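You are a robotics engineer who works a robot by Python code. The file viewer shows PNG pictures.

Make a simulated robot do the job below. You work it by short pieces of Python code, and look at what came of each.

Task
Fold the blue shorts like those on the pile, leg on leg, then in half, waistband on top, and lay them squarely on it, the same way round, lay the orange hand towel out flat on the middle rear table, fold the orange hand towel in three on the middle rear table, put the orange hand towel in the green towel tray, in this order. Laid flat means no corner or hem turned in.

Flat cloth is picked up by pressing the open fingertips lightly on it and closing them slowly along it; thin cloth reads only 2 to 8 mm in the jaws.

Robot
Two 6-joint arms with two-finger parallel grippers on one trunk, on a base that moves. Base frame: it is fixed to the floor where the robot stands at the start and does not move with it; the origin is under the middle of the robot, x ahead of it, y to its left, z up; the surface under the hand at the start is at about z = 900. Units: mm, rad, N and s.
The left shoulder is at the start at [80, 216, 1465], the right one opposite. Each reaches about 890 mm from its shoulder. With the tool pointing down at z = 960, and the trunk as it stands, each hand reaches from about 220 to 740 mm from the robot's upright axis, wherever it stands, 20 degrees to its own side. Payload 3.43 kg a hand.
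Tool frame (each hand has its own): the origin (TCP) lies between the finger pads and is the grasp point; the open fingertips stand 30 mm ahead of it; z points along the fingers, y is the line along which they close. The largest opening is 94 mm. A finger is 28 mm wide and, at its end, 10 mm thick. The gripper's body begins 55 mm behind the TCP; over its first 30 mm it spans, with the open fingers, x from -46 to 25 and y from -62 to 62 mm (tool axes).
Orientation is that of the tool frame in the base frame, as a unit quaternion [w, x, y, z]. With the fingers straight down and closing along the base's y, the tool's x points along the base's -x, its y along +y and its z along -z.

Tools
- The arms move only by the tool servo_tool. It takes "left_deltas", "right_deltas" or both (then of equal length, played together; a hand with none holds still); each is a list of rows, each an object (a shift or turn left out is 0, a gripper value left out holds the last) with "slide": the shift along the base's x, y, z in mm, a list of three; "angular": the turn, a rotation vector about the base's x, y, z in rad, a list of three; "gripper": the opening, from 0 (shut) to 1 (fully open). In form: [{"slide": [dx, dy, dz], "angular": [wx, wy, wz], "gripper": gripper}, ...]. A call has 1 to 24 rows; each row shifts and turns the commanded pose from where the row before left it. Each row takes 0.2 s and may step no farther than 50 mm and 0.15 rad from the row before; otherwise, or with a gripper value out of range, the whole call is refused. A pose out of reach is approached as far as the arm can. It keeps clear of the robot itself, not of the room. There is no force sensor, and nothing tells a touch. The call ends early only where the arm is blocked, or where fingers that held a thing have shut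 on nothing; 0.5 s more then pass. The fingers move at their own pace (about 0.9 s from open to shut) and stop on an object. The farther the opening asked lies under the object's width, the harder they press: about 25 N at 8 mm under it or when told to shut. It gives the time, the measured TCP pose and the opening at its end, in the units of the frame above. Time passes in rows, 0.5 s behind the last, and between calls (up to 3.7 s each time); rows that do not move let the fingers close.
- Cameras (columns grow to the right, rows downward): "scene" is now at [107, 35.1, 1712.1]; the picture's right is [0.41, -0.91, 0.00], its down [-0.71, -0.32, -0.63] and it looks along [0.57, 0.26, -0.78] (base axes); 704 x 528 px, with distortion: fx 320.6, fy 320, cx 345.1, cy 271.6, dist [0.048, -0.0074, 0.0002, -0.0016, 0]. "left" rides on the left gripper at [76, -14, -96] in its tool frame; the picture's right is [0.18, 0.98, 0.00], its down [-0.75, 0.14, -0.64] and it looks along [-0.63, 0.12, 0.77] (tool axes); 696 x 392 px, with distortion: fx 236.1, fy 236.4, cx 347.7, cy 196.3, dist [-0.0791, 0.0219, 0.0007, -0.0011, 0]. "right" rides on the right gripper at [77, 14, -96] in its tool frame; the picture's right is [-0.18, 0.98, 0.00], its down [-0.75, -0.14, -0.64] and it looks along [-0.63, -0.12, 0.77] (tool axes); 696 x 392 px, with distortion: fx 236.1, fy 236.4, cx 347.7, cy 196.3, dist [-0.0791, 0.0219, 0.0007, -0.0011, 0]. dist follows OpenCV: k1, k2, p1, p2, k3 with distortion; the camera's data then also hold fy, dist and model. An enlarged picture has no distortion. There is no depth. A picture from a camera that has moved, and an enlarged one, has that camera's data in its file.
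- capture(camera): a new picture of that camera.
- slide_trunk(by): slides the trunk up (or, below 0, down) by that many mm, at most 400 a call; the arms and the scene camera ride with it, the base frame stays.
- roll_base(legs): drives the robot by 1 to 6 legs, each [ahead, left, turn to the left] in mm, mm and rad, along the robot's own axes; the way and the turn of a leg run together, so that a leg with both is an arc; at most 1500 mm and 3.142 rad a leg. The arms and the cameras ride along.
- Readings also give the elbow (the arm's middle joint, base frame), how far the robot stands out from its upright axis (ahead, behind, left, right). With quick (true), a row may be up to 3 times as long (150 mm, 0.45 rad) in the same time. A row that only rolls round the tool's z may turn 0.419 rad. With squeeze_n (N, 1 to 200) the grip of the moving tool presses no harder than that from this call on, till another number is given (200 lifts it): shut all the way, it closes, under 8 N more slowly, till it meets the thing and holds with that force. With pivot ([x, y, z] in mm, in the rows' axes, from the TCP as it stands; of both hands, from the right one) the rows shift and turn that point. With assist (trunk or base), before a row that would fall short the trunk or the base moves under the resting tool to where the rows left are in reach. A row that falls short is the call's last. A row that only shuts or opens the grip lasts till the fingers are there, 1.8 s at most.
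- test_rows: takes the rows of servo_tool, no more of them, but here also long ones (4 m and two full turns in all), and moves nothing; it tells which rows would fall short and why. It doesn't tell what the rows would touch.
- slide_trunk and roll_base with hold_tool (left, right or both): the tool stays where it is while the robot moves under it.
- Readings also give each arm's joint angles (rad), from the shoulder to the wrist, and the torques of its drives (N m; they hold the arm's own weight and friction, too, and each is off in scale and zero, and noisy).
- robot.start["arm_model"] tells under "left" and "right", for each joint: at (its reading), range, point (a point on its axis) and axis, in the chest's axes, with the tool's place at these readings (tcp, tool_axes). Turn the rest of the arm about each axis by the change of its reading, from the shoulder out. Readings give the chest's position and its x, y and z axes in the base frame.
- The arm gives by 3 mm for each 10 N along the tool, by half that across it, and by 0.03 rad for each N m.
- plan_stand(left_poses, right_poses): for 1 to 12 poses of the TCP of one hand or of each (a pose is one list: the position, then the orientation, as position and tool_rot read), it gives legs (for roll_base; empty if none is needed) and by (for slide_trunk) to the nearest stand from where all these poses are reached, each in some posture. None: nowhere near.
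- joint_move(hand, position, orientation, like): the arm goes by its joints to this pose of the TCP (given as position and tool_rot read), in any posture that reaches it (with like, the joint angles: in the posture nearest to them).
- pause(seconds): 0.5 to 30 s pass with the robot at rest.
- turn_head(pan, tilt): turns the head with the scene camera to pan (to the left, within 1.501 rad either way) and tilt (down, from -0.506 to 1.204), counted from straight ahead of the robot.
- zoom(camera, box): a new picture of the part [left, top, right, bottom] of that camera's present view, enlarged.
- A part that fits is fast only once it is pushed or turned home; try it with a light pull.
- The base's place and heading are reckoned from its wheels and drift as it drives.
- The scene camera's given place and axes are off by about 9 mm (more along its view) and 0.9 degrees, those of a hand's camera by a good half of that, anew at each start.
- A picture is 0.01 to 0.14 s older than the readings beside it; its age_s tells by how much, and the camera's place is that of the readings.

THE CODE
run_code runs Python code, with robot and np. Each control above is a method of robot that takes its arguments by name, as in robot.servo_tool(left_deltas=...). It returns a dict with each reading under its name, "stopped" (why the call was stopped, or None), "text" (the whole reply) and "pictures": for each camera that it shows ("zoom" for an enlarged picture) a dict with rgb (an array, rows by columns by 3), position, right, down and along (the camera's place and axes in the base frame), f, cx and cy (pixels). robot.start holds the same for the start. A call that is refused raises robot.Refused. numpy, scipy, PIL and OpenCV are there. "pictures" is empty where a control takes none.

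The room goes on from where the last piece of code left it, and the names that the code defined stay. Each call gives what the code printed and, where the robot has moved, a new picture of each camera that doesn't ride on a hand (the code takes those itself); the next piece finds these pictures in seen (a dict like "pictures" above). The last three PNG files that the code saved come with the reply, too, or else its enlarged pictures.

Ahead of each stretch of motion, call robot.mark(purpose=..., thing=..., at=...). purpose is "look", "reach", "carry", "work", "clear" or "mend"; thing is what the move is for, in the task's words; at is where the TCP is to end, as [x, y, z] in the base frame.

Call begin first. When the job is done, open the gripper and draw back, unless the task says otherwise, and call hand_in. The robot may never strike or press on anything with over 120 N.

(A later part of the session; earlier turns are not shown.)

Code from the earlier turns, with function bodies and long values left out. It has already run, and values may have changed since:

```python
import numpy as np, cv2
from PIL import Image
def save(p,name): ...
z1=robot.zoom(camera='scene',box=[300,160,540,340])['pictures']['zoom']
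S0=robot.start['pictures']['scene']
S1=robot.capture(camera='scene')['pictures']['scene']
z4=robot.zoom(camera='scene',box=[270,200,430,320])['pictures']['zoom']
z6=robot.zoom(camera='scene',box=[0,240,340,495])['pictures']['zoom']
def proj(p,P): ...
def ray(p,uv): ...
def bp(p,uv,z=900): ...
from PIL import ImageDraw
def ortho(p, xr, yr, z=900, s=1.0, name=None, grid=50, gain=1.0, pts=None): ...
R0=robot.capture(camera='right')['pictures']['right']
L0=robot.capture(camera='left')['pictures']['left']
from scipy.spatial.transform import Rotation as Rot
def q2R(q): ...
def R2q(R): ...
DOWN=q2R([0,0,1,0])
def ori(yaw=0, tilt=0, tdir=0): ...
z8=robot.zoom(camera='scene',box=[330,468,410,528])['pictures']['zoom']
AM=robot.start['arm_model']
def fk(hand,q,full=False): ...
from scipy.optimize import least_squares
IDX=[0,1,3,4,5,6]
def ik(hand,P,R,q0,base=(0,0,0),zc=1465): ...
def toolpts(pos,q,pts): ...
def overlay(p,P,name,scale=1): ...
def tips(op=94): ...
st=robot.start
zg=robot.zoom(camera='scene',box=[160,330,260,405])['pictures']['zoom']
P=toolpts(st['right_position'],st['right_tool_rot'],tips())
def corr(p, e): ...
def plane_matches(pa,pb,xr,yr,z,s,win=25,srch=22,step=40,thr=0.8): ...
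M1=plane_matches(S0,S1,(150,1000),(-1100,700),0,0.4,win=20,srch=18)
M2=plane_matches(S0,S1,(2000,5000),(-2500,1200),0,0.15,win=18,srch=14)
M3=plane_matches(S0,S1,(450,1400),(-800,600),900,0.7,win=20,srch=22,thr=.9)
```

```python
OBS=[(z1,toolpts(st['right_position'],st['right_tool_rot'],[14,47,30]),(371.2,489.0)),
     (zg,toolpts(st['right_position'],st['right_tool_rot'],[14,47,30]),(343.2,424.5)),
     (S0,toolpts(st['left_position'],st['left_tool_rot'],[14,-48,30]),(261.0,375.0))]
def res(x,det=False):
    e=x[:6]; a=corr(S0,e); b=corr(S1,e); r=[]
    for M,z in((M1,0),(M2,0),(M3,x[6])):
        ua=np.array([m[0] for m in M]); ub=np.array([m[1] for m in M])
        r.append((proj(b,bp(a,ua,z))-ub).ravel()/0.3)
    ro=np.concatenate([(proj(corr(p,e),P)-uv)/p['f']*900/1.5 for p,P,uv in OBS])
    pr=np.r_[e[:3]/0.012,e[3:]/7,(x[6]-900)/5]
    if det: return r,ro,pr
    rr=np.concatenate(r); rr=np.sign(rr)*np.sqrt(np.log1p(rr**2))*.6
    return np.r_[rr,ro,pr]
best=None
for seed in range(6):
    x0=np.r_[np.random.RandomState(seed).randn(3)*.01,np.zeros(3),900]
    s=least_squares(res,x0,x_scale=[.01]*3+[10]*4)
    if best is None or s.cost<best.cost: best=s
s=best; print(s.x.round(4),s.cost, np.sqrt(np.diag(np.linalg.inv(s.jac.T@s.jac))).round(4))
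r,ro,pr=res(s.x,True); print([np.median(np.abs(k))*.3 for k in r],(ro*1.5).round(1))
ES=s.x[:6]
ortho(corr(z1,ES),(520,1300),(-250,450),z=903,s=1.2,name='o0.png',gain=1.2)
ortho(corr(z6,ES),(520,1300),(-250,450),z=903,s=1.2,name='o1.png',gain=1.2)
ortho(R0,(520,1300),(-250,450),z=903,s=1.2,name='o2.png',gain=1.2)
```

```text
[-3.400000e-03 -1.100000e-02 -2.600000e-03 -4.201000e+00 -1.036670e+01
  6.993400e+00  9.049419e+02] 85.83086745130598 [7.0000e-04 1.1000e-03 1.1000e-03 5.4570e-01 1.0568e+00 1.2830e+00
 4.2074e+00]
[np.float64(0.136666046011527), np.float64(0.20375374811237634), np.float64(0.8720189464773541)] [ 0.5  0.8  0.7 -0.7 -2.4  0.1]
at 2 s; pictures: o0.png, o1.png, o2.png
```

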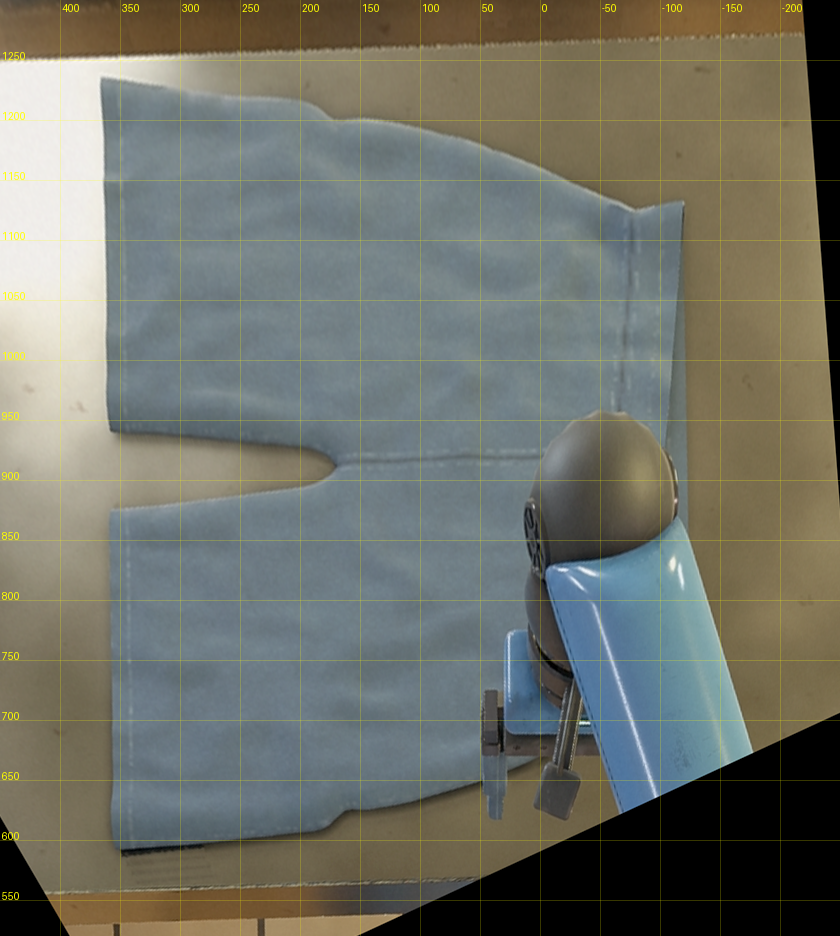

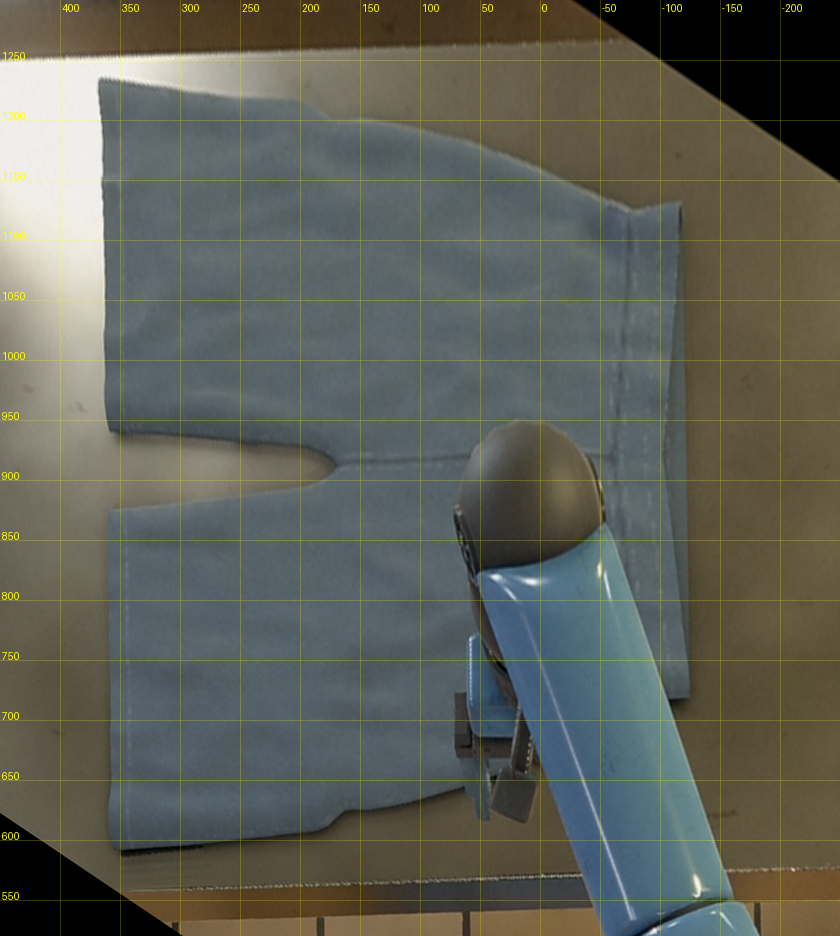

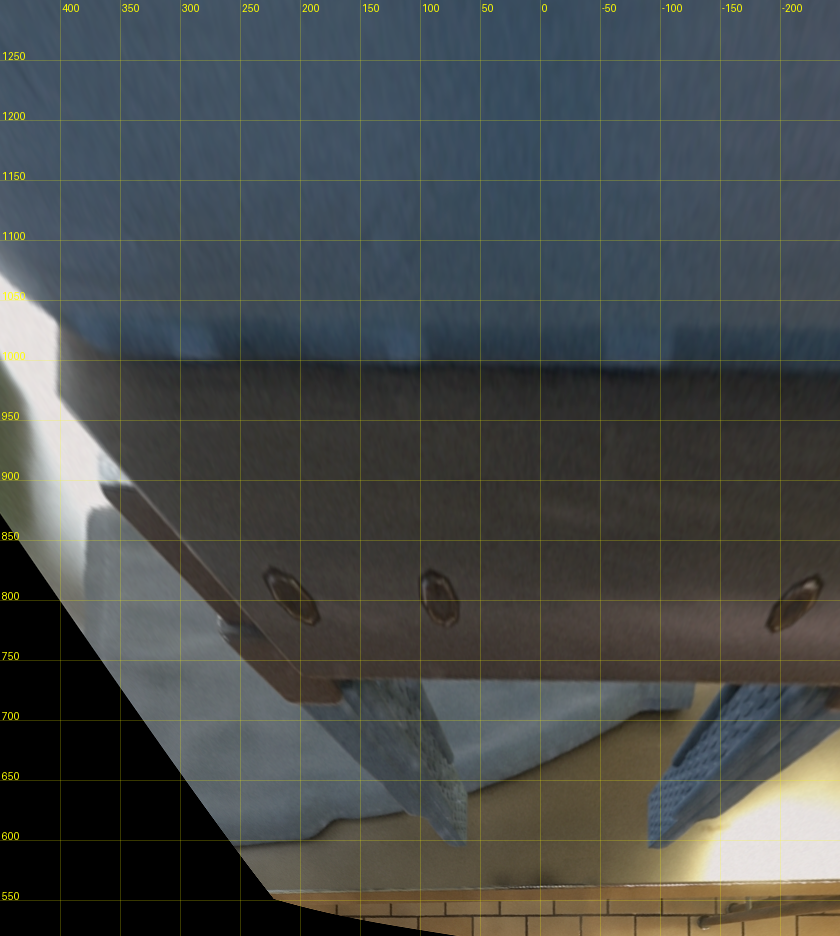

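```python
for x in (1250,1300,1350,1400,1500,1650):
    r=robot.plan_stand(left_poses=[[x,330,930]+R2q(ori(0,20))]); print(x,r['text'].replace('\n',' | ')[:200])
for t in (15,25,35):
    r=robot.plan_stand(left_poses=[[1200,330,930]+R2q(ori(0,t))],right_poses=[[1100,-85,930]+R2q(ori(0,t))]); print('both',t,r['text'].replace('\n',' | ')[:200])
qL=st['left_joint angles']; qR=st['right_joint angles']
for base in [(420,120,0),(400,150,-0.2),(420,150,-0.2),(400,170,-0.35)]:
  for zc in(1315,1265):
    for t in (0,15,25):
        R=ori(0,t); zt=R.apply([0,0,1])
        a=ik('left',np.array([1212,330,903])-30*zt,R,qL,base,zc); b=ik('right',np.array([1108,-85,903])-30*zt,R,qR,base,zc)
        print(base,zc,t,'L',round(a[1],1),a[0].round(2),'R',round(b[1],1),b[0].round(2))
```

```text
1250 legs: [[375.0, 225.0, 0.0], [0.0, 0.0, -1.047]] | by: -300.0
1300 legs: [[375.0, 225.0, 0.0], [0.0, 0.0, -1.047]] | by: -300.0
1350 legs: None | by: None
1400 legs: None | by: None
1500 legs: None | by: None
1650 legs: None | by: None
both 15 legs: [[450.0, 75.0, 0.0]] | by: -200.0
both 25 legs: [[450.0, 75.0, 0.0]] | by: -300.0
both 35 legs: [[450.0, 75.0, 0.0]] | by: -300.0
(420, 120, 0) 1315 0 L 35.8 [-0.01  1.21  0.    0.22 -0.   -1.31  0.01] R 0.0 [-0.02  0.82  0.    0.99 -0.   -1.82  0.02]
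(420, 120, 0) 1315 15 L 0.0 [-0.01  1.06  0.    0.5  -0.   -1.3   0.01] R 0.0 [-0.02  0.62  0.    1.35 -0.01 -1.71  0.02]
(420, 120, 0) 1315 25 L 0.0 [-0.01  0.84  0.    0.9  -0.   -1.3   0.01] R 0.0 [-0.02  0.5   0.    1.51 -0.01 -1.57  0.02]
(420, 120, 0) 1265 0 L 28.0 [-0.01  1.29  0.    0.22 -0.   -1.41  0.01] R 0.0 [-0.02  0.86  0.    1.08 -0.   -1.94  0.02]
(420, 120, 0) 1265 15 L 0.0 [-0.01  1.05  0.    0.69 -0.   -1.47  0.01] R 0.0 [-0.02  0.67  0.    1.42 -0.01 -1.83  0.02]
(420, 120, 0) 1265 25 L 0.0 [-0.01  0.86  0.    1.01 -0.   -1.44  0.01] R 0.0 [-0.02  0.55  0.    1.59 -0.01 -1.7   0.02]
(400, 150, -0.2) 1315 0 L 21.1 [ 0.18  1.21  0.    0.22 -0.   -1.36  0.02] R 8.3 [-0.19  1.21  0.    0.22 -0.   -1.4  -0.01]
(400, 150, -0.2) 1315 15 L 0.0 [ 0.18  0.92  0.    0.78 -0.01 -1.44  0.02] R 0.0 [-0.19  0.84  0.    0.95  0.   -1.52 -0.01]
(400, 150, -0.2) 1315 25 L 0.0 [ 0.17  0.75  0.    1.06 -0.01 -1.38  0.03] R 0.0 [-0.19  0.69  0.    1.18  0.01 -1.43 -0.01]
(400, 150, -0.2) 1265 0 L 13.3 [ 0.18  1.28  0.    0.22 -0.   -1.45  0.02] R 0.5 [-0.19  1.28  0.    0.22 -0.   -1.5  -0.01]
(400, 150, -0.2) 1265 15 L 0.0 [ 0.18  0.94  0.    0.9  -0.01 -1.58  0.02] R 0.0 [-0.19  0.87  0.    1.04  0.   -1.65 -0.01]
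(400, 150, -0.2) 1265 25 L 0.0 [ 0.17  0.79  0.    1.16 -0.01 -1.51  0.02] R 0.0 [-0.19  0.73  0.    1.27  0.01 -1.56 -0.01]
(420, 150, -0.2) 1315 0 L 7.3 [ 0.18  1.21  0.    0.22 -0.   -1.4   0.02] R 0.0 [-0.19  1.06  0.    0.52  0.   -1.58 -0.01]
(420, 150, -0.2) 1315 15 L 0.0 [ 0.17  0.83  0.    0.96 -0.01 -1.53  0.02] R 0.0 [-0.19  0.76  0.    1.09  0.   -1.59 -0.01]
(420, 150, -0.2) 1315 25 L 0.0 [ 0.17  0.68  0.    1.19 -0.01 -1.43  0.03] R 0.0 [-0.19  0.63  0.    1.29  0.01 -1.48 -0.01]
(420, 150, -0.2) 1265 0 L 0.0 [ 0.18  1.24  0.    0.32 -0.   -1.55  0.02] R 0.0 [-0.19  1.06  0.    0.69  0.   -1.75 -0.01]
(420, 150, -0.2) 1265 15 L 0.0 [ 0.17  0.86  0.    1.05 -0.01 -1.65  0.02] R 0.0 [-0.19  0.8   0.    1.18  0.   -1.71 -0.01]
(420, 150, -0.2) 1265 25 L 0.0 [ 0.17  0.72  0.    1.27 -0.01 -1.56  0.02] R 0.0 [-0.19  0.67  0.    1.37  0.01 -1.61 -0.01]
(400, 170, -0.35) 1315 0 L 1.9 [ 0.33  1.21  0.    0.22 -0.   -1.42  0.02] R 32.4 [-0.31  1.21  0.    0.22  0.   -1.32 -0.04]
(400, 170, -0.35) 1315 15 L 0.0 [ 0.32  0.8   0.    1.02 -0.01 -1.55  0.02] R 0.0 [-0.31  1.02  0.    0.58  0.01 -1.34 -0.04]
(400, 170, -0.35) 1315 25 L 0.0 [ 0.32  0.66  0.    1.23 -0.01 -1.45  0.03] R 0.0 [-0.31  0.82  0.    0.94  0.02 -1.32 -0.04]
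(400, 170, -0.35) 1265 0 L 0.0 [ 0.33  1.13  0.    0.53 -0.   -1.67  0.02] R 24.6 [-0.31  1.29  0.    0.22  0.   -1.42 -0.04]
(400, 170, -0.35) 1265 15 L 0.0 [ 0.32  0.83  0.    1.11 -0.01 -1.68  0.02] R 0.0 [-0.31  1.02  0.    0.74  0.01 -1.5  -0.04]
(400, 170, -0.35) 1265 25 L 0.0 [ 0.32  0.7   0.    1.32 -0.01 -1.58  0.02] R 0.0 [-0.31  0.84  0.    1.05  0.02 -1.45 -0.04]
at 2 s; pictures: scene
```

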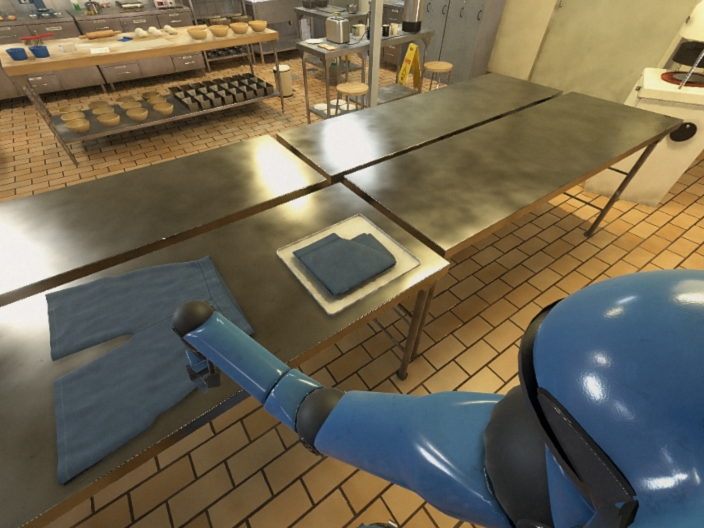

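```python
from scipy.interpolate import PchipInterpolator
from scipy.spatial.transform import Slerp
ST=dict(r) if False else None
ST={k:v for k,v in robot.start.items() if k!='pictures'}
def upd(r,show=True):
    for k,v in r.items():
        if k!='pictures': ST[k]=v
    if show:
        print('t',r.get('t'),'stopped',r.get('stopped'),'base',ST['robot x, y, heading'],'chest z',ST['chest position'][2])
        for h in('left','right'):
            print(' ',h,ST[h+'_position'],'tip',tip(h).round(1),'open',ST[h+'_opening'],'q',ST[h+'_joint angles'],'tau',ST[h+'_joint torques'])
    return r
def pose(h): return np.array(ST[h+'_position'],float),q2R(ST[h+'_tool_rot'])
def tip(h):
    p,R=pose(h); return p+R.apply([0,0,30])
def tcp(T,R): return np.array(T,float)-R.apply([0,0,30])
GR={'left':1.0,'right':1.0}
def sample(h,wps,n,ease=True,ts=None):
    # wps: list of (fingertip point, Rotation or None, grip or None)
    p0,R0=pose(h); Ps=[tip(h)]; Rs=[R0]; Gs=[GR[h]]
    for w in wps:
        Ps.append(np.array(w[0],float)); Rs.append(w[1] if len(w)>1 and w[1] is not None else Rs[-1]); Gs.append(w[2] if len(w)>2 and w[2] is not None else Gs[-1])
    Ps=np.array(Ps)
    if ts is None:
        d=[max(np.linalg.norm(Ps[i+1]-Ps[i]),330*(Rs[i+1]*Rs[i].inv()).magnitude(),1) for i in range(len(Ps)-1)]
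        t=np.r_[0,np.cumsum(d)]/sum(d)
    else: t=np.r_[0,ts]
    u=np.arange(1,n+1)/n
    if ease: u=0.55*u+0.45*(0.5-0.5*np.cos(np.pi*u))
    u=np.clip(u,0,1); t[-1]=1
    P=PchipInterpolator(t,Ps)(u); Rr=Slerp(t,Rot.concatenate(Rs))(u); G=np.interp(u,t,Gs)
    return [(tcp(P[i],Rr[i]),Rr[i],float(G[i])) for i in range(n)]
def torows(h,S):
    p,R=pose(h); rows=[]; g0=GR[h]
    for P,Rr,g in S:
        row={'slide':[float(x) for x in (P-p).round(2)],'angular':[float(x) for x in (Rr*R.inv()).as_rotvec().round(5)]}
        if abs(g-g0)>1e-6: row['gripper']=round(min(max(g,0),1),4)
        rows.append(row); p,R,g0=P,Rr,g
    return rows
def okrows(rows): return all(np.linalg.norm(r['slide'])<49.5 and np.linalg.norm(r['angular'])<0.149 for r in rows)
def plan(L=None,R=None,n=None,v=40,ease=True,ts=None):
    for k in ([n] if n else range(1,100)):
        out={}; SS={}
        for h,w in(('left',L),('right',R)):
            if w: SS[h]=sample(h,w,k,ease,ts); out[h+'_deltas']=torows(h,SS[h])
        if n or all(okrows(x) and max(np.linalg.norm(r['slide']) for r in x)<=v for x in out.values()): return out,SS
def check(SS,base=None,zc=None,every=1):
    base=base or ST['robot x, y, heading']; zc=zc or ST['chest position'][2]
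    for h,S in SS.items():
        q=ST[h+'_joint angles']; worst=0; Q=[]; E=[]
        for P,R,g in S[::every]+[S[-1]]:
            q,e,pts=ik(h,P,R,q,base,zc); worst=max(worst,e); Q.append(q); E.append(pts[3])
        Q=np.array(Q); E=np.array(E)
        print(h,len(S),'rows; worst',round(worst,1),'qmin',Q.min(0).round(2),'qmax',Q.max(0).round(2),'elbow low',E[E[:,2].argmin()].round())
def go(L=None,R=None,n=None,v=40,ease=True,ts=None,show=True,**kw):
    out,SS=plan(L,R,n,v,ease,ts); N=len(next(iter(out.values())))
    for i in range(0,N,24):
        r=robot.servo_tool(**{k:x[i:i+24] for k,x in out.items()},**kw)
        upd(r,False)
        if r.get('stopped'): print(r['text']); break
    for h,S in SS.items(): GR[h]=S[-1][2]
    return upd(r,show)
def cap(c='scene'):
    p=robot.capture(camera=c)['pictures'][c]
    return corr(p,ES) if c=='scene' else p
def zm(box,c='scene'):
    p=robot.zoom(camera=c,box=[int(b) for b in box])['pictures']['zoom']
    return corr(p,ES) if c=='scene' else p
def zoomat(P,w=120,c='scene'):
    p=cap(c); u,v=proj(p,P); H,W=p['rgb'].shape[:2]; h=w*H/W
    l=np.clip(u-w/2,0,W-w); t=np.clip(v-h/2,0,H-h)
    return zm([l,t,l+w,t+h],c)
robot.mark(purpose='reach',thing='blue shorts',at=[1200,320,975])
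upd(robot.turn_head(pan=0.0,tilt=1.0),False)
r=upd(robot.roll_base(legs=[[435,120,0]])); print(r['text'])
```

```text
t 7.6 stopped None base [423.0, 118.9, 0.007] chest z 1464.9
  left [729.1, 520.2, 998.7] tip [729.2 520.3 968.7] open 94.1 q [0.686, -0.134, 0.0, 2.149, 0.0, -2.009, -0.686] tau [-0.4, 5.05, 0.45, 6.86, -0.08, 0.0, 0.01]
  right [1014.1, 106.7, 1000.2] tip [1014.2  106.7  970.2] open 94.1 q [-0.377, 0.574, 0.0, 1.187, 0.0, -1.761, 0.377] tau [0.13, 14.38, -1.36, 6.44, 0.08, 0.03, 0.07]
t: 7.6
left_position: [729.1, 520.2, 998.7]
left_tool_rot: [0.002, -0.003, 1.0, 0.002]
left_opening: 94.1
left_joint angles: [0.686, -0.134, 0.0, 2.149, 0.0, -2.009, -0.686]
left_joint torques: [-0.4, 5.05, 0.45, 6.86, -0.08, 0.0, 0.01]
left_elbow: [495.0, 327.0, 1101.0]
right_position: [1014.1, 106.7, 1000.2]
right_tool_rot: [0.001, -0.002, 1.0, 0.0]
right_opening: 94.1
right_joint angles: [-0.377, 0.574, 0.0, 1.187, 0.0, -1.761, 0.377]
right_joint torques: [0.13, 14.38, -1.36, 6.44, 0.08, 0.03, 0.07]
right_elbow: [718.0, -12.0, 1181.0]
trunk travel left (down, up): [-796.0, 44.0]
robot x, y, heading: [423.0, 118.9, 0.007]
stands out: [640.0, 410.0, 460.0, 360.0]
chest position: [424.9, 118.6, 1464.9]
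chest axes: [[1.0, 0.0044, 0.0005], [-0.0044, 1.0, 0.0002], [-0.0005, -0.0002, 1.0]]
head pan, tilt: [0.002, 0.998]
at 8 s; pictures: scene
```

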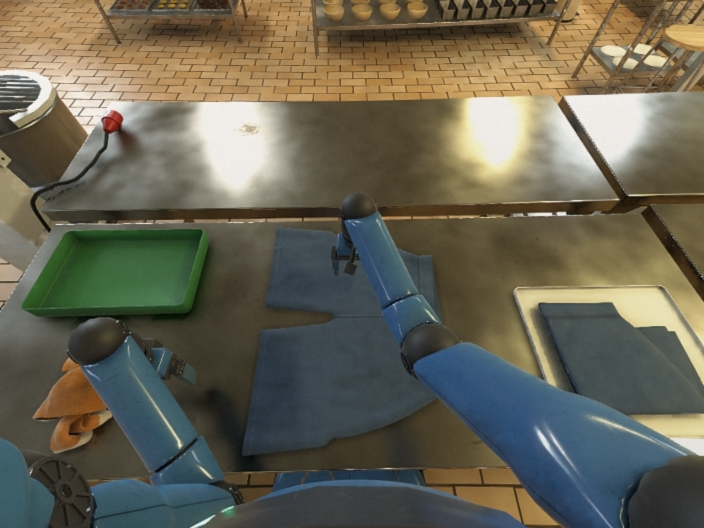

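```python
S2=cap()
za=zm([230,205,470,385]); zb=zm([230,290,470,470]); zp=zm([500,275,704,428])
ortho(S2,(520,1300),(-250,450),z=903,s=1.2,name='o0.png',gain=1.2)
ortho(zp,(560,1060),(-800,-300),z=920,s=1.7,name='o1.png',gain=1.4)
ortho(corr(z4,ES),(560,1060),(-800,-300),z=920,s=1.7,name='o2.png',gain=1.4)
print(S2['position'])
```

```text
[ 543.87874503  123.36999137 1702.93681704]
at 8 s; pictures: o0.png, o1.png, o2.png
```

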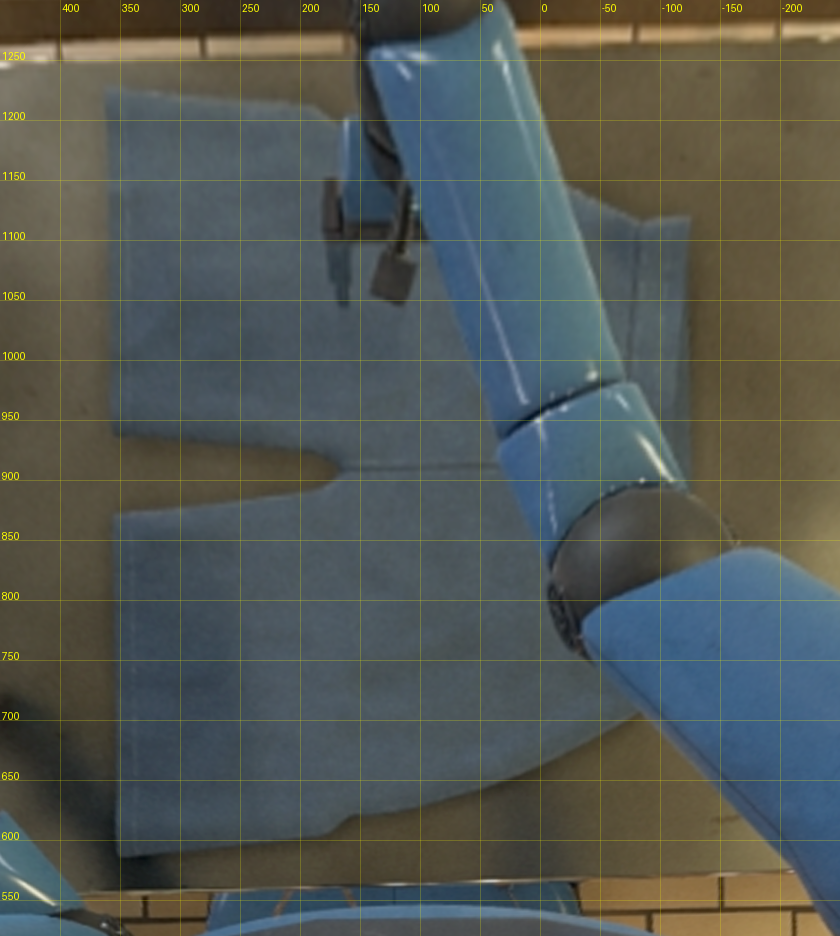

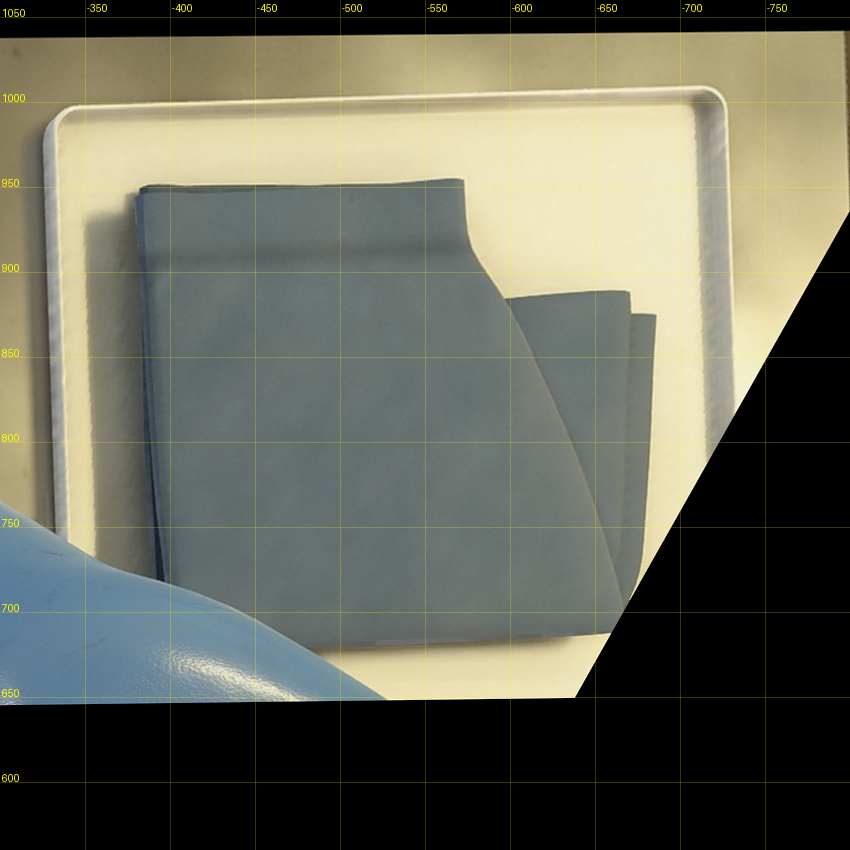

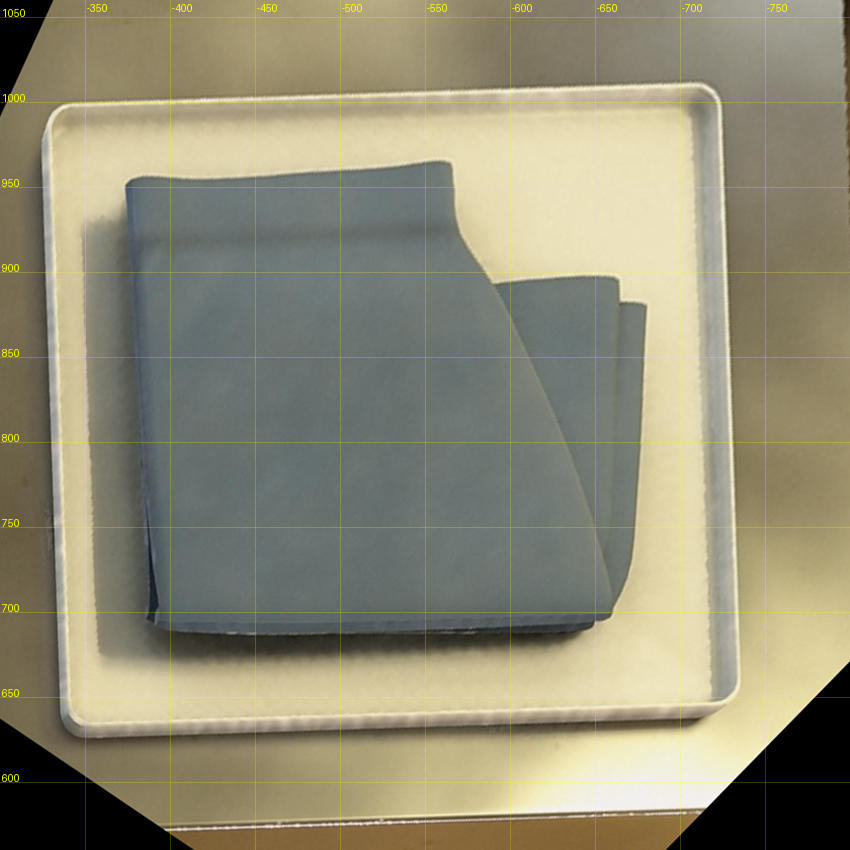

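```python
Rg=ori(0,14)
Lw=[([950,400,1060],ori(0,6),0.8),([1203,316,1120],Rg,0.62)]
Rw=[([1060,10,1050],ori(0,6),0.8),([1101,-78,1120],Rg,0.62)]
out,SS=plan(Lw,Rw); check(SS,every=2)
print(robot.test_rows(**out)['text'])
for h,T in(('left',[1207,316,900]),('right',[1104,-78,900])):
    print(ik(h,tcp(T,Rg),Rg,ST[h+'_joint angles'],ST['robot x, y, heading'],1295)[:2])
```

```text
left 17 rows; worst 21.7 qmin [-0.04 -0.12  0.    0.8  -0.01 -2.01 -0.62] qmax [ 0.62  1.02  0.    2.16  0.02 -1.57  0.03] elbow low [ 496.  331. 1101.]
right 17 rows; worst 0.0 qmin [-0.36  0.58  0.    1.2  -0.02 -1.91  0.03] qmax [-0.03  0.67  0.    1.48 -0.   -1.77  0.36] elbow low [ 720.  -21. 1181.]
left hand would fall short: row 1, 2, 3, 4, 5, 6, 7, 8 (row 1: joint 5 at its end (1 is at the shoulder); short by 10.0 mm and 0.0 rad; another posture of the arm reaches the last pose; with assist the robot looks for a place from which the rows are in reach)
(array([-0.03637668,  1.02991405,  0.        ,  0.61801878, -0.00721932,
       -1.4038388 ,  0.0297049 ]), np.float64(3.3729639448149623e-13))
(array([-0.02670765,  0.62262759,  0.        ,  1.40036955, -0.00833569,
       -1.77918084,  0.03078011]), np.float64(1.0240837229211347e-12))
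at 8 s; pictures: scene
```

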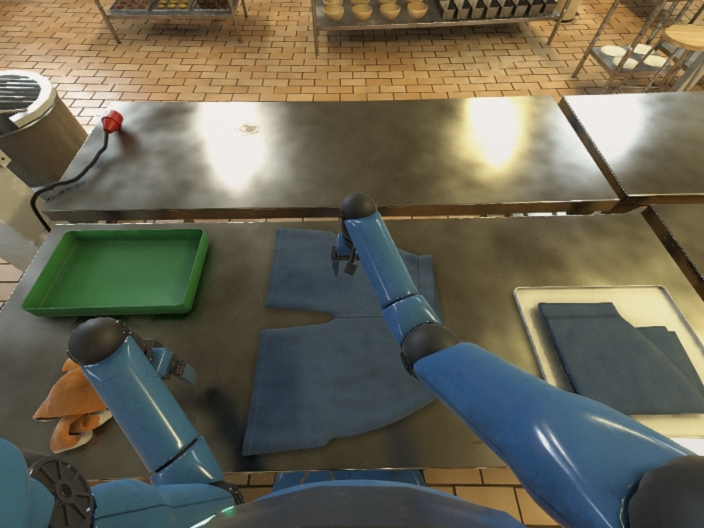

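```python
Lw=[([810,480,975],ori(0,10),0.95),([1020,375,1040],Rg,0.8),([1203,316,1120],Rg,0.62)]
out,SS=plan(Lw,Rw); check(SS,every=1)
t=robot.test_rows(**out)['text']; print(t)
if 'would fall short' not in t:
    go(Lw,Rw)
    upd(robot.slide_trunk(by=-170))
    L1=cap('left'); R1=cap('right'); save(L1,'l0.png'); save(R1,'r0.png')
```

```text
left 18 rows; worst 0.0 qmin [-0.04 -0.13  0.    0.8  -0.01 -1.98 -0.63] qmax [ 0.64  1.02  0.    2.14  0.09 -1.57  0.03] elbow low [ 500.  334. 1101.]
right 18 rows; worst 0.0 qmin [-0.36  0.58  0.    1.2  -0.02 -1.91  0.03] qmax [-0.03  0.67  0.    1.48 -0.   -1.77  0.36] elbow low [ 720.  -21. 1181.]
every row is in reach
t 11.7 stopped None base [423.2, 119.0, 0.007] chest z 1464.9
  left [1196.5, 315.8, 1148.4] tip [1203.8  315.8 1119.3] open 57.9 q [-0.035, 1.004, 0.0, 0.829, -0.007, -1.587, 0.024] tau [-0.12, 21.87, 0.4, 7.53, -0.06, 0.17, -0.02]
  right [1095.0, -78.5, 1148.5] tip [1102.2  -78.4 1119.4] open 58.9 q [-0.028, 0.668, 0.0, 1.487, -0.007, -1.913, 0.028] tau [-0.1, 15.39, -1.46, 5.91, -0.01, 0.19, 0.07]
t 14.4 stopped None base [423.3, 119.0, 0.007] chest z 1294.2
  left [1196.0, 316.0, 979.2] tip [1203.3  316.   950.1] open 57.9 q [-0.035, 1.002, 0.0, 0.834, -0.007, -1.59, 0.024] tau [-0.52, 22.15, 0.39, 7.18, -0.1, 0.21, 0.01]
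  right [1094.6, -77.7, 979.6] tip [1101.8  -77.6  950.5] open 58.9 q [-0.03, 0.67, 0.0, 1.489, -0.007, -1.916, 0.03] tau [0.27, 15.53, -1.56, 5.59, -0.01, 0.32, -0.01]
at 14 s; pictures: scene, l0.png, r0.png
```

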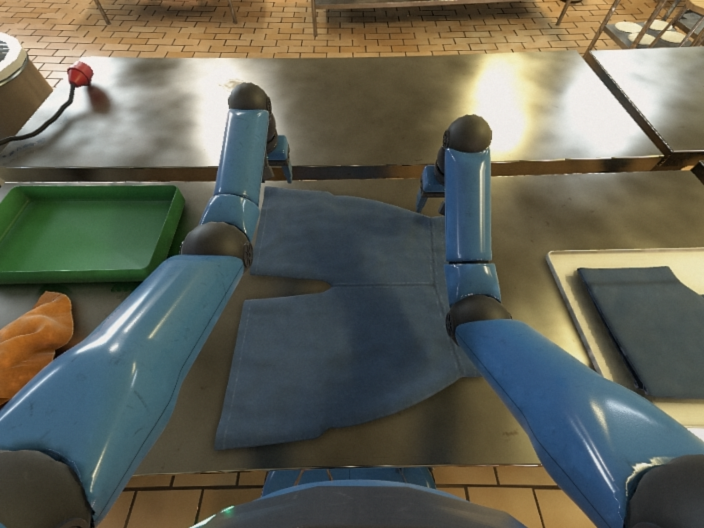

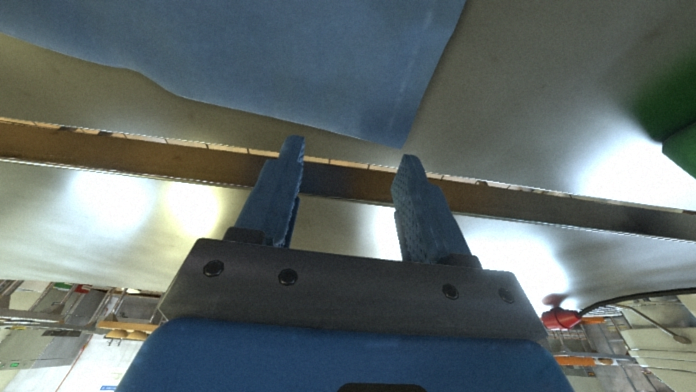

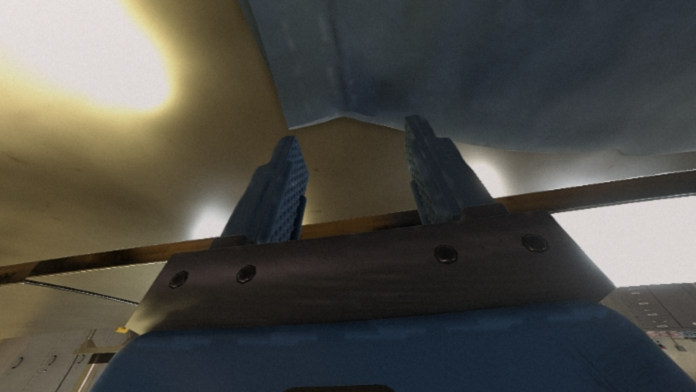

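```python
zl=zm([245,150,325,210]); zr=zm([400,175,480,235])
Pl=toolpts(ST['left_position'],ST['left_tool_rot'],tips(57.9)); Pr=toolpts(ST['right_position'],ST['right_tool_rot'],tips(58.9))
overlay(zl,Pl,'g1.png'); overlay(zr,Pr,'g2.png')
zl2=zm([260,100,460,212],'left'); zr2=zm([255,90,455,202],'right')
overlay(zl2,Pl,'a.png'); overlay(zr2,Pr,'b.png')
Image.fromarray(np.vstack([np.array(Image.open('a.png')),np.array(Image.open('b.png'))])).save('g3.png'); print(zl2['rgb'].shape)
```

```text
(390, 696, 3)
at 14 s; pictures: a.png, b.png, g3.png
```

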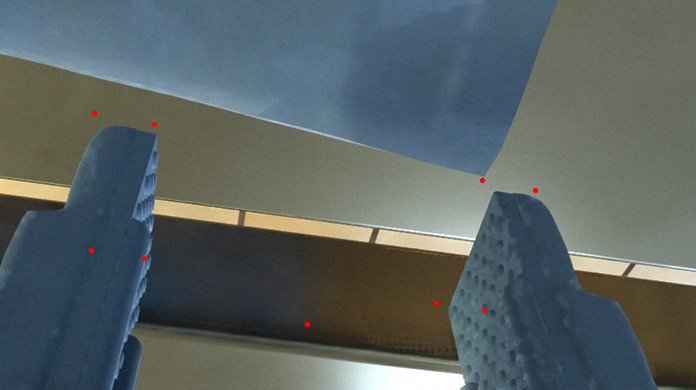

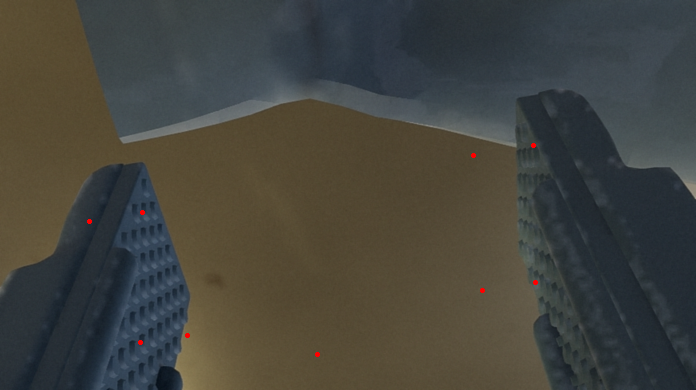

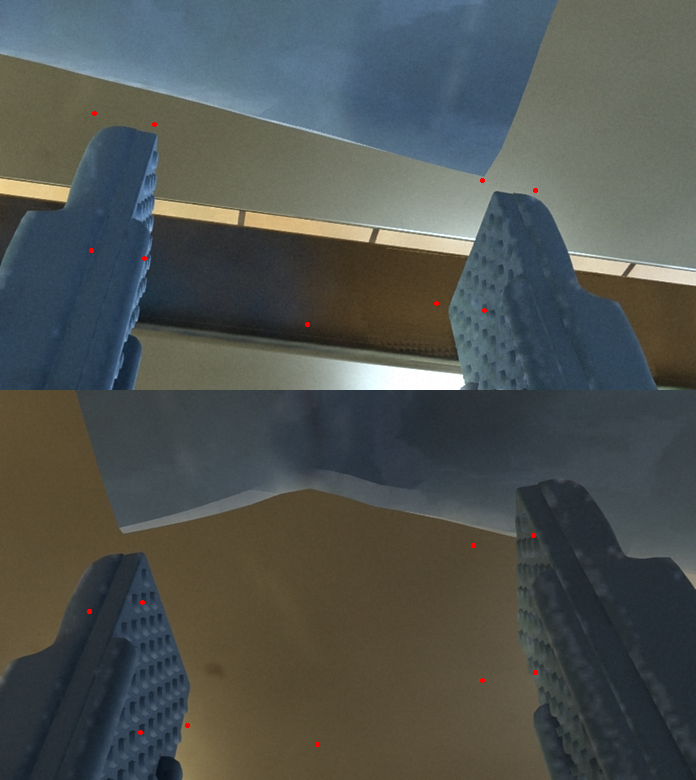

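```python
def tp(h,v): return toolpts(ST[h+'_position'],ST[h+'_tool_rot'],v)
OL=[(zl2,tp('left',[14,-28.95,30]),(157,134)),(zl2,tp('left',[14,28.95,30]),(496,191)),(zl2,tp('left',[-14,28.95,30]),(448,312)),
    (L0,toolpts(st['left_position'],st['left_tool_rot'],[14,-47,30]),(273,132)),(L0,toolpts(st['left_position'],st['left_tool_rot'],[14,47,30]),(433,158))]
OR=[(zr2,tp('right',[14,-29.45,30]),(143,163)),(zr2,tp('right',[-14,-29.45,30]),(190,296)),(zr2,tp('right',[14,29.45,30]),(517,98)),(zr2,tp('right',[-14,29.45,30]),(518,245)),
    (R0,toolpts(st['right_position'],st['right_tool_rot'],[14,-47,30]),(266.5,140)),(R0,toolpts(st['right_position'],st['right_tool_rot'],[14,47,30]),(437.5,112))]
EH={}
for h,O in(('left',OL),('right',OR)):
    f=lambda e: np.r_[np.concatenate([(proj(corr(p,e),P)-uv)/p['f']*140/0.5 for p,P,uv in O]),e[:3]/0.006,e[3:]/[5,5,9]]
    s=least_squares(f,np.zeros(6),x_scale=[.01]*3+[5]*3); EH[h]=s.x; print(h,s.x.round(4),(s.fun*.5).round(1))
def tri(*obs):
    A=np.zeros((3,3)); b=np.zeros(3)
    for p,uv in obs:
        d=ray(p,uv)[0]; M=np.eye(3)-np.outer(d,d); A+=M; b+=M@p['position']
    X=np.linalg.solve(A,b)
    return X.round(1),[round(float(np.linalg.norm(np.cross(X-p['position'],ray(p,uv)[0]))),1) for p,uv in obs]
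for z in(900,905): print(z,bp(corr(zl2,EH['left']),(484,176),z).round(1),bp(corr(zr2,EH['right']),(122,142),z).round(1))
print(tri((corr(zl2,EH['left']),(484,176)),(corr(z1,ES),(267.5,58))))
print(tri((corr(zr2,EH['right']),(122,142)),(corr(z1,ES),(607,199.5))))
def cap(c='scene'): return corr(robot.capture(camera=c)['pictures'][c],ES if c=='scene' else EH[c])
def zm(box,c='scene'): return corr(robot.zoom(camera=c,box=[int(b) for b in box])['pictures']['zoom'],ES if c=='scene' else EH[c])
a=ortho(corr(L1,EH['left']),(1080,1300),(200,420),z=904,s=2.5,gain=1.4,grid=20); b=ortho(corr(R1,EH['right']),(980,1200),(-190,30),z=904,s=2.5,gain=1.6,grid=20)
Image.fromarray(np.hstack([a,b])).save('o0.png')
Image.fromarray(np.hstack([np.array(Image.open('g1.png')),np.array(Image.open('g2.png'))])).save('o1.png')
```

```text
left [-8.0000e-04 -1.9000e-03  3.8000e-03 -1.4032e+00 -2.5005e+00  3.6668e+00] [ 0.4 -0.1  0.  -0.2  0.   0.4 -0.2 -0.2 -0.3  0.2 -0.1 -0.2  0.3 -0.1
 -0.3  0.2]
right [-4.30000e-03  2.30000e-03 -4.10000e-03 -3.56890e+00  5.23860e+00
  1.32107e+01] [ 0.3 -0.5  0.6  0.6 -0.8 -0.4 -0.2  0.9 -0.   0.1  0.2 -0.5 -0.4  0.2
 -0.3 -0.4  0.5  0.7]
900 [[1227.2  361.   900. ]] [[1117.8 -127.5  900. ]]
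905 [[1223.  359.  905.]] [[1114.2 -125.6  905. ]]
(array([1212.3,  355.5,  918.2]), [1.7, 1.7])
(array([1092.2, -113.3,  935.3]), [0.6, 0.6])
at 14 s; pictures: o0.png, o1.png
```

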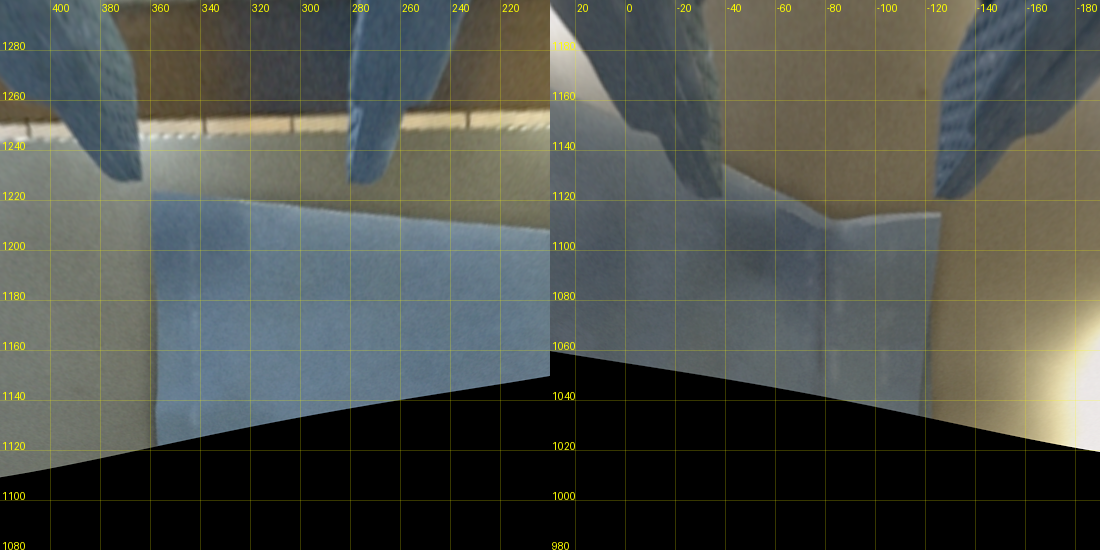

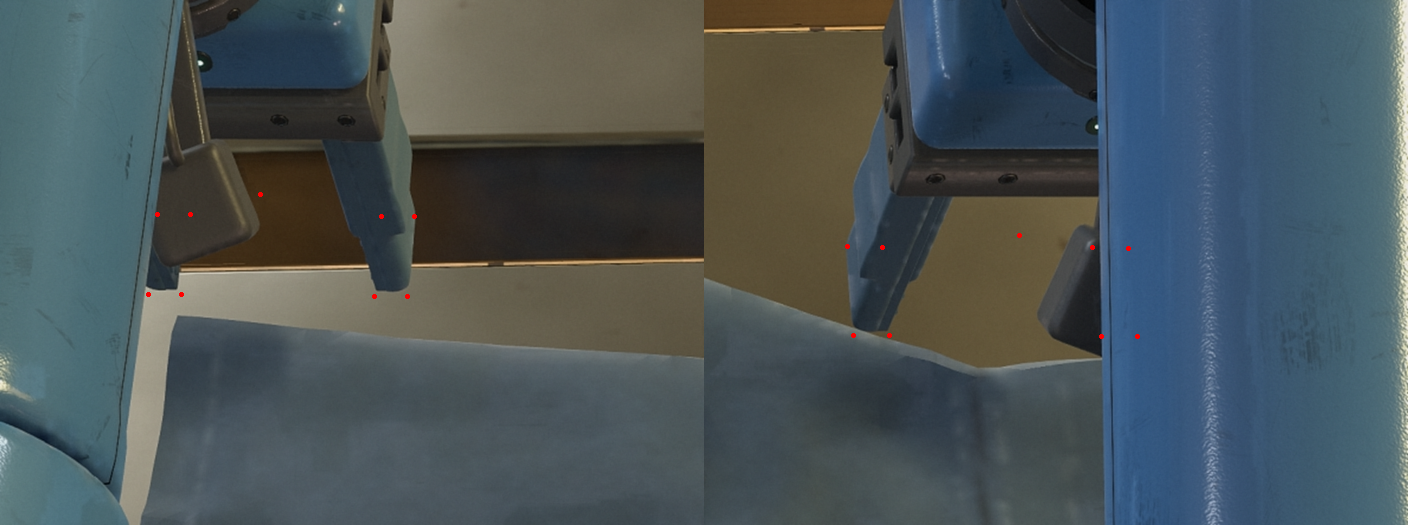

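```python
robot.mark(purpose='reach',thing='blue shorts',at=[1199,318,932])
go([([1204,318,912],ori(0,10))],[([1099,-83,911],ori(0,5))],n=5)
def jac(h):
    q=np.array(ST[h+'_joint angles']); P,T,pts=fk(h,q,True); J=[]
    for i in IDX:
        d=np.zeros(7); d[i]=1e-4; J.append((fk(h,q+d)[0]-P)/1e-4/1000)
    return np.array(J)
def fz(h,tau0):
    J=jac(h)[:,2]; dt=(np.array(ST[h+'_joint torques'])-tau0)[IDX]
    return float(-(J@dt)/(J@J))
T0={h:np.array(ST[h+'_joint torques']) for h in('left','right')}
def step(dl=None,dr=None,**kw):
    a={}
    if dl is not None: a['left_deltas']=[{'slide':[float(x) for x in dl]}]
    if dr is not None: a['right_deltas']=[{'slide':[float(x) for x in dr]}]
    upd(robot.servo_tool(**a,**kw),False)
    print(ST['stopped'],[(h,tip(h).round(1),round(fz(h,T0[h]),1)) for h in('left','right')])
step([0,0,-4],[0,0,-4])
if max(fz(h,T0[h]) for h in T0)<2.5: step([0,0,-3],[0,0,-3])
```

```text
t 15.9 stopped None base [423.3, 119.0, 0.007] chest z 1294.2
  left [1198.6, 318.2, 940.4] tip [1203.8  318.3  910.9] open 57.9 q [-0.03, 1.093, 0.0, 0.539, -0.007, -1.457, 0.031] tau [-0.37, 23.17, 0.44, 7.09, -0.08, 0.23, -0.01]
  right [1096.4, -83.3, 940.3] tip [1099.   -83.3  910.4] open 58.9 q [-0.019, 0.721, 0.0, 1.279, -0.003, -1.911, 0.03] tau [0.23, 15.83, -1.71, 6.12, 0.06, 0.05, 0.02]
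None [('left', array([1204.1,  318.3,  907.9]), 0.6), ('right', array([1099.3,  -83.3,  905.9]), -0.8)]
None [('left', array([1204.3,  318.4,  905.6]), 1.4), ('right', array([1098.8,  -83.3,  904.4]), 2.0)]
at 18 s; pictures: scene
```

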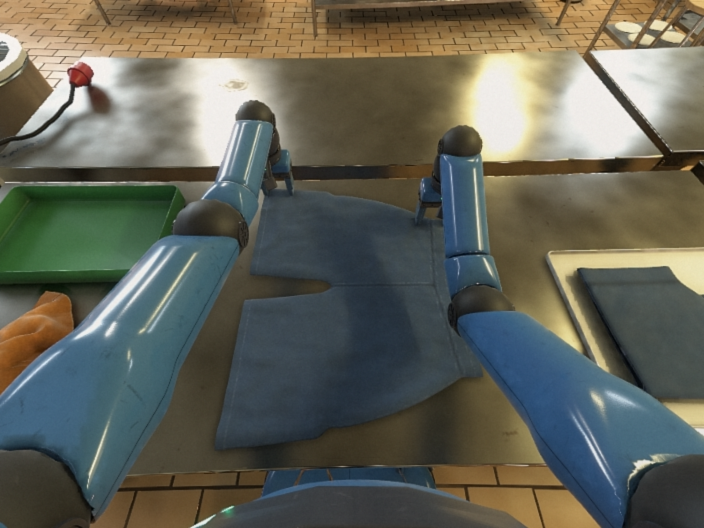

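```python
step([0,0,-2],[0,0,-2])
def hands(name='h.png',gain=1.4,box=(230,70,470,205)):
    ims=[np.asarray(zm(box,c)['rgb']) for c in('left','right')]
    im=np.vstack(ims); Image.fromarray(np.clip(255*(im/255.)**(1/gain),0,255).astype(np.uint8)).save(name)
hands()
```

```text
None [('left', array([1203.4,  318.4,  905. ]), 4.9), ('right', array([1098.7,  -83.2,  904.1]), 4.1)]
at 18 s; pictures: scene, h.png
```

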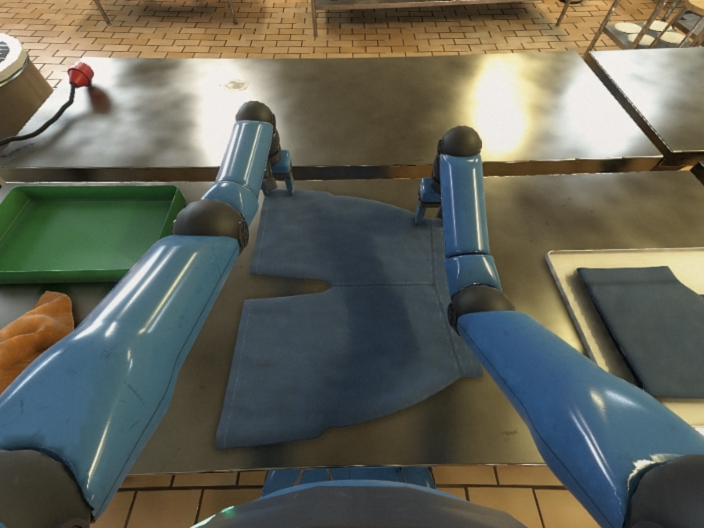

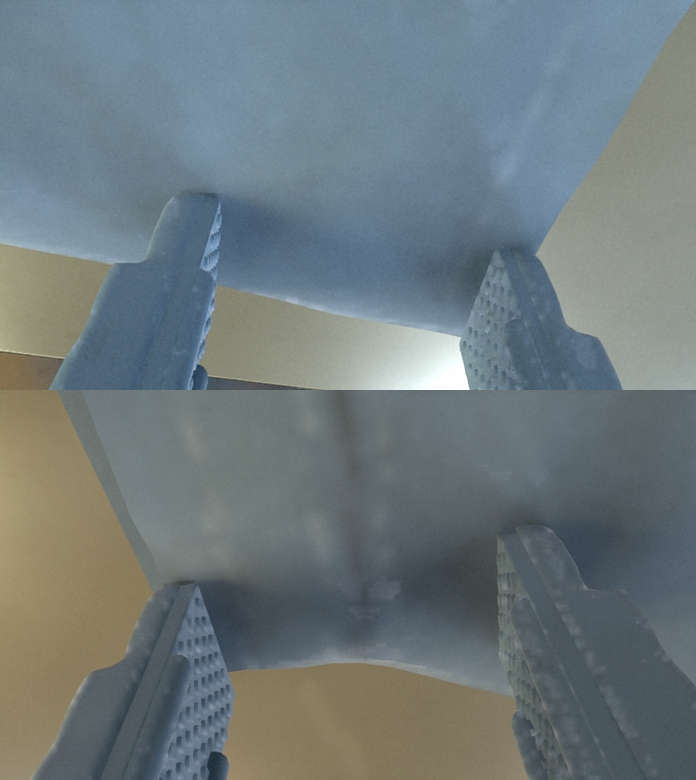

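```python
robot.mark(purpose='work',thing='blue shorts',at=[1198,294,934])
def pinch(hs,shift={},n=7,**kw):
    a={}
    for h in hs:
        g=np.r_[np.linspace(GR[h],0.14,n)[1:],0.0]; prev=np.r_[GR[h],g[:-1]]; w=(prev-g)/GR[h]
        sh=np.array(shift.get(h,[0,0,0]),float)
        a[h+'_deltas']=[{'slide':[float(x) for x in (sh*w[i]).round(2)],'gripper':float(round(g[i],3))} for i in range(n)]+[{'gripper':0.0}]
        GR[h]=0.0
    return upd(robot.servo_tool(**a,**kw))
pinch(['left','right'],{'left':[0,-24,0],'right':[0,24,0]},n=8)
hands()
```

```text
t 20.9 stopped None base [423.2, 119.0, 0.007] chest z 1294.2
  left [1198.1, 294.4, 934.5] tip [1203.3  294.4  905. ] open 4.2 q [-0.066, 1.117, 0.0, 0.466, -0.012, -1.41, 0.07] tau [-0.95, 20.78, 0.36, 5.9, -0.09, 0.28, 0.05]
  right [1095.9, -59.9, 934.4] tip [1098.6  -60.1  904.5] open 4.8 q [-0.061, 0.721, 0.0, 1.257, -0.012, -1.89, 0.061] tau [-0.82, 13.66, -1.38, 5.0, 0.27, 0.15, 0.07]
at 21 s; pictures: scene, h.png
```

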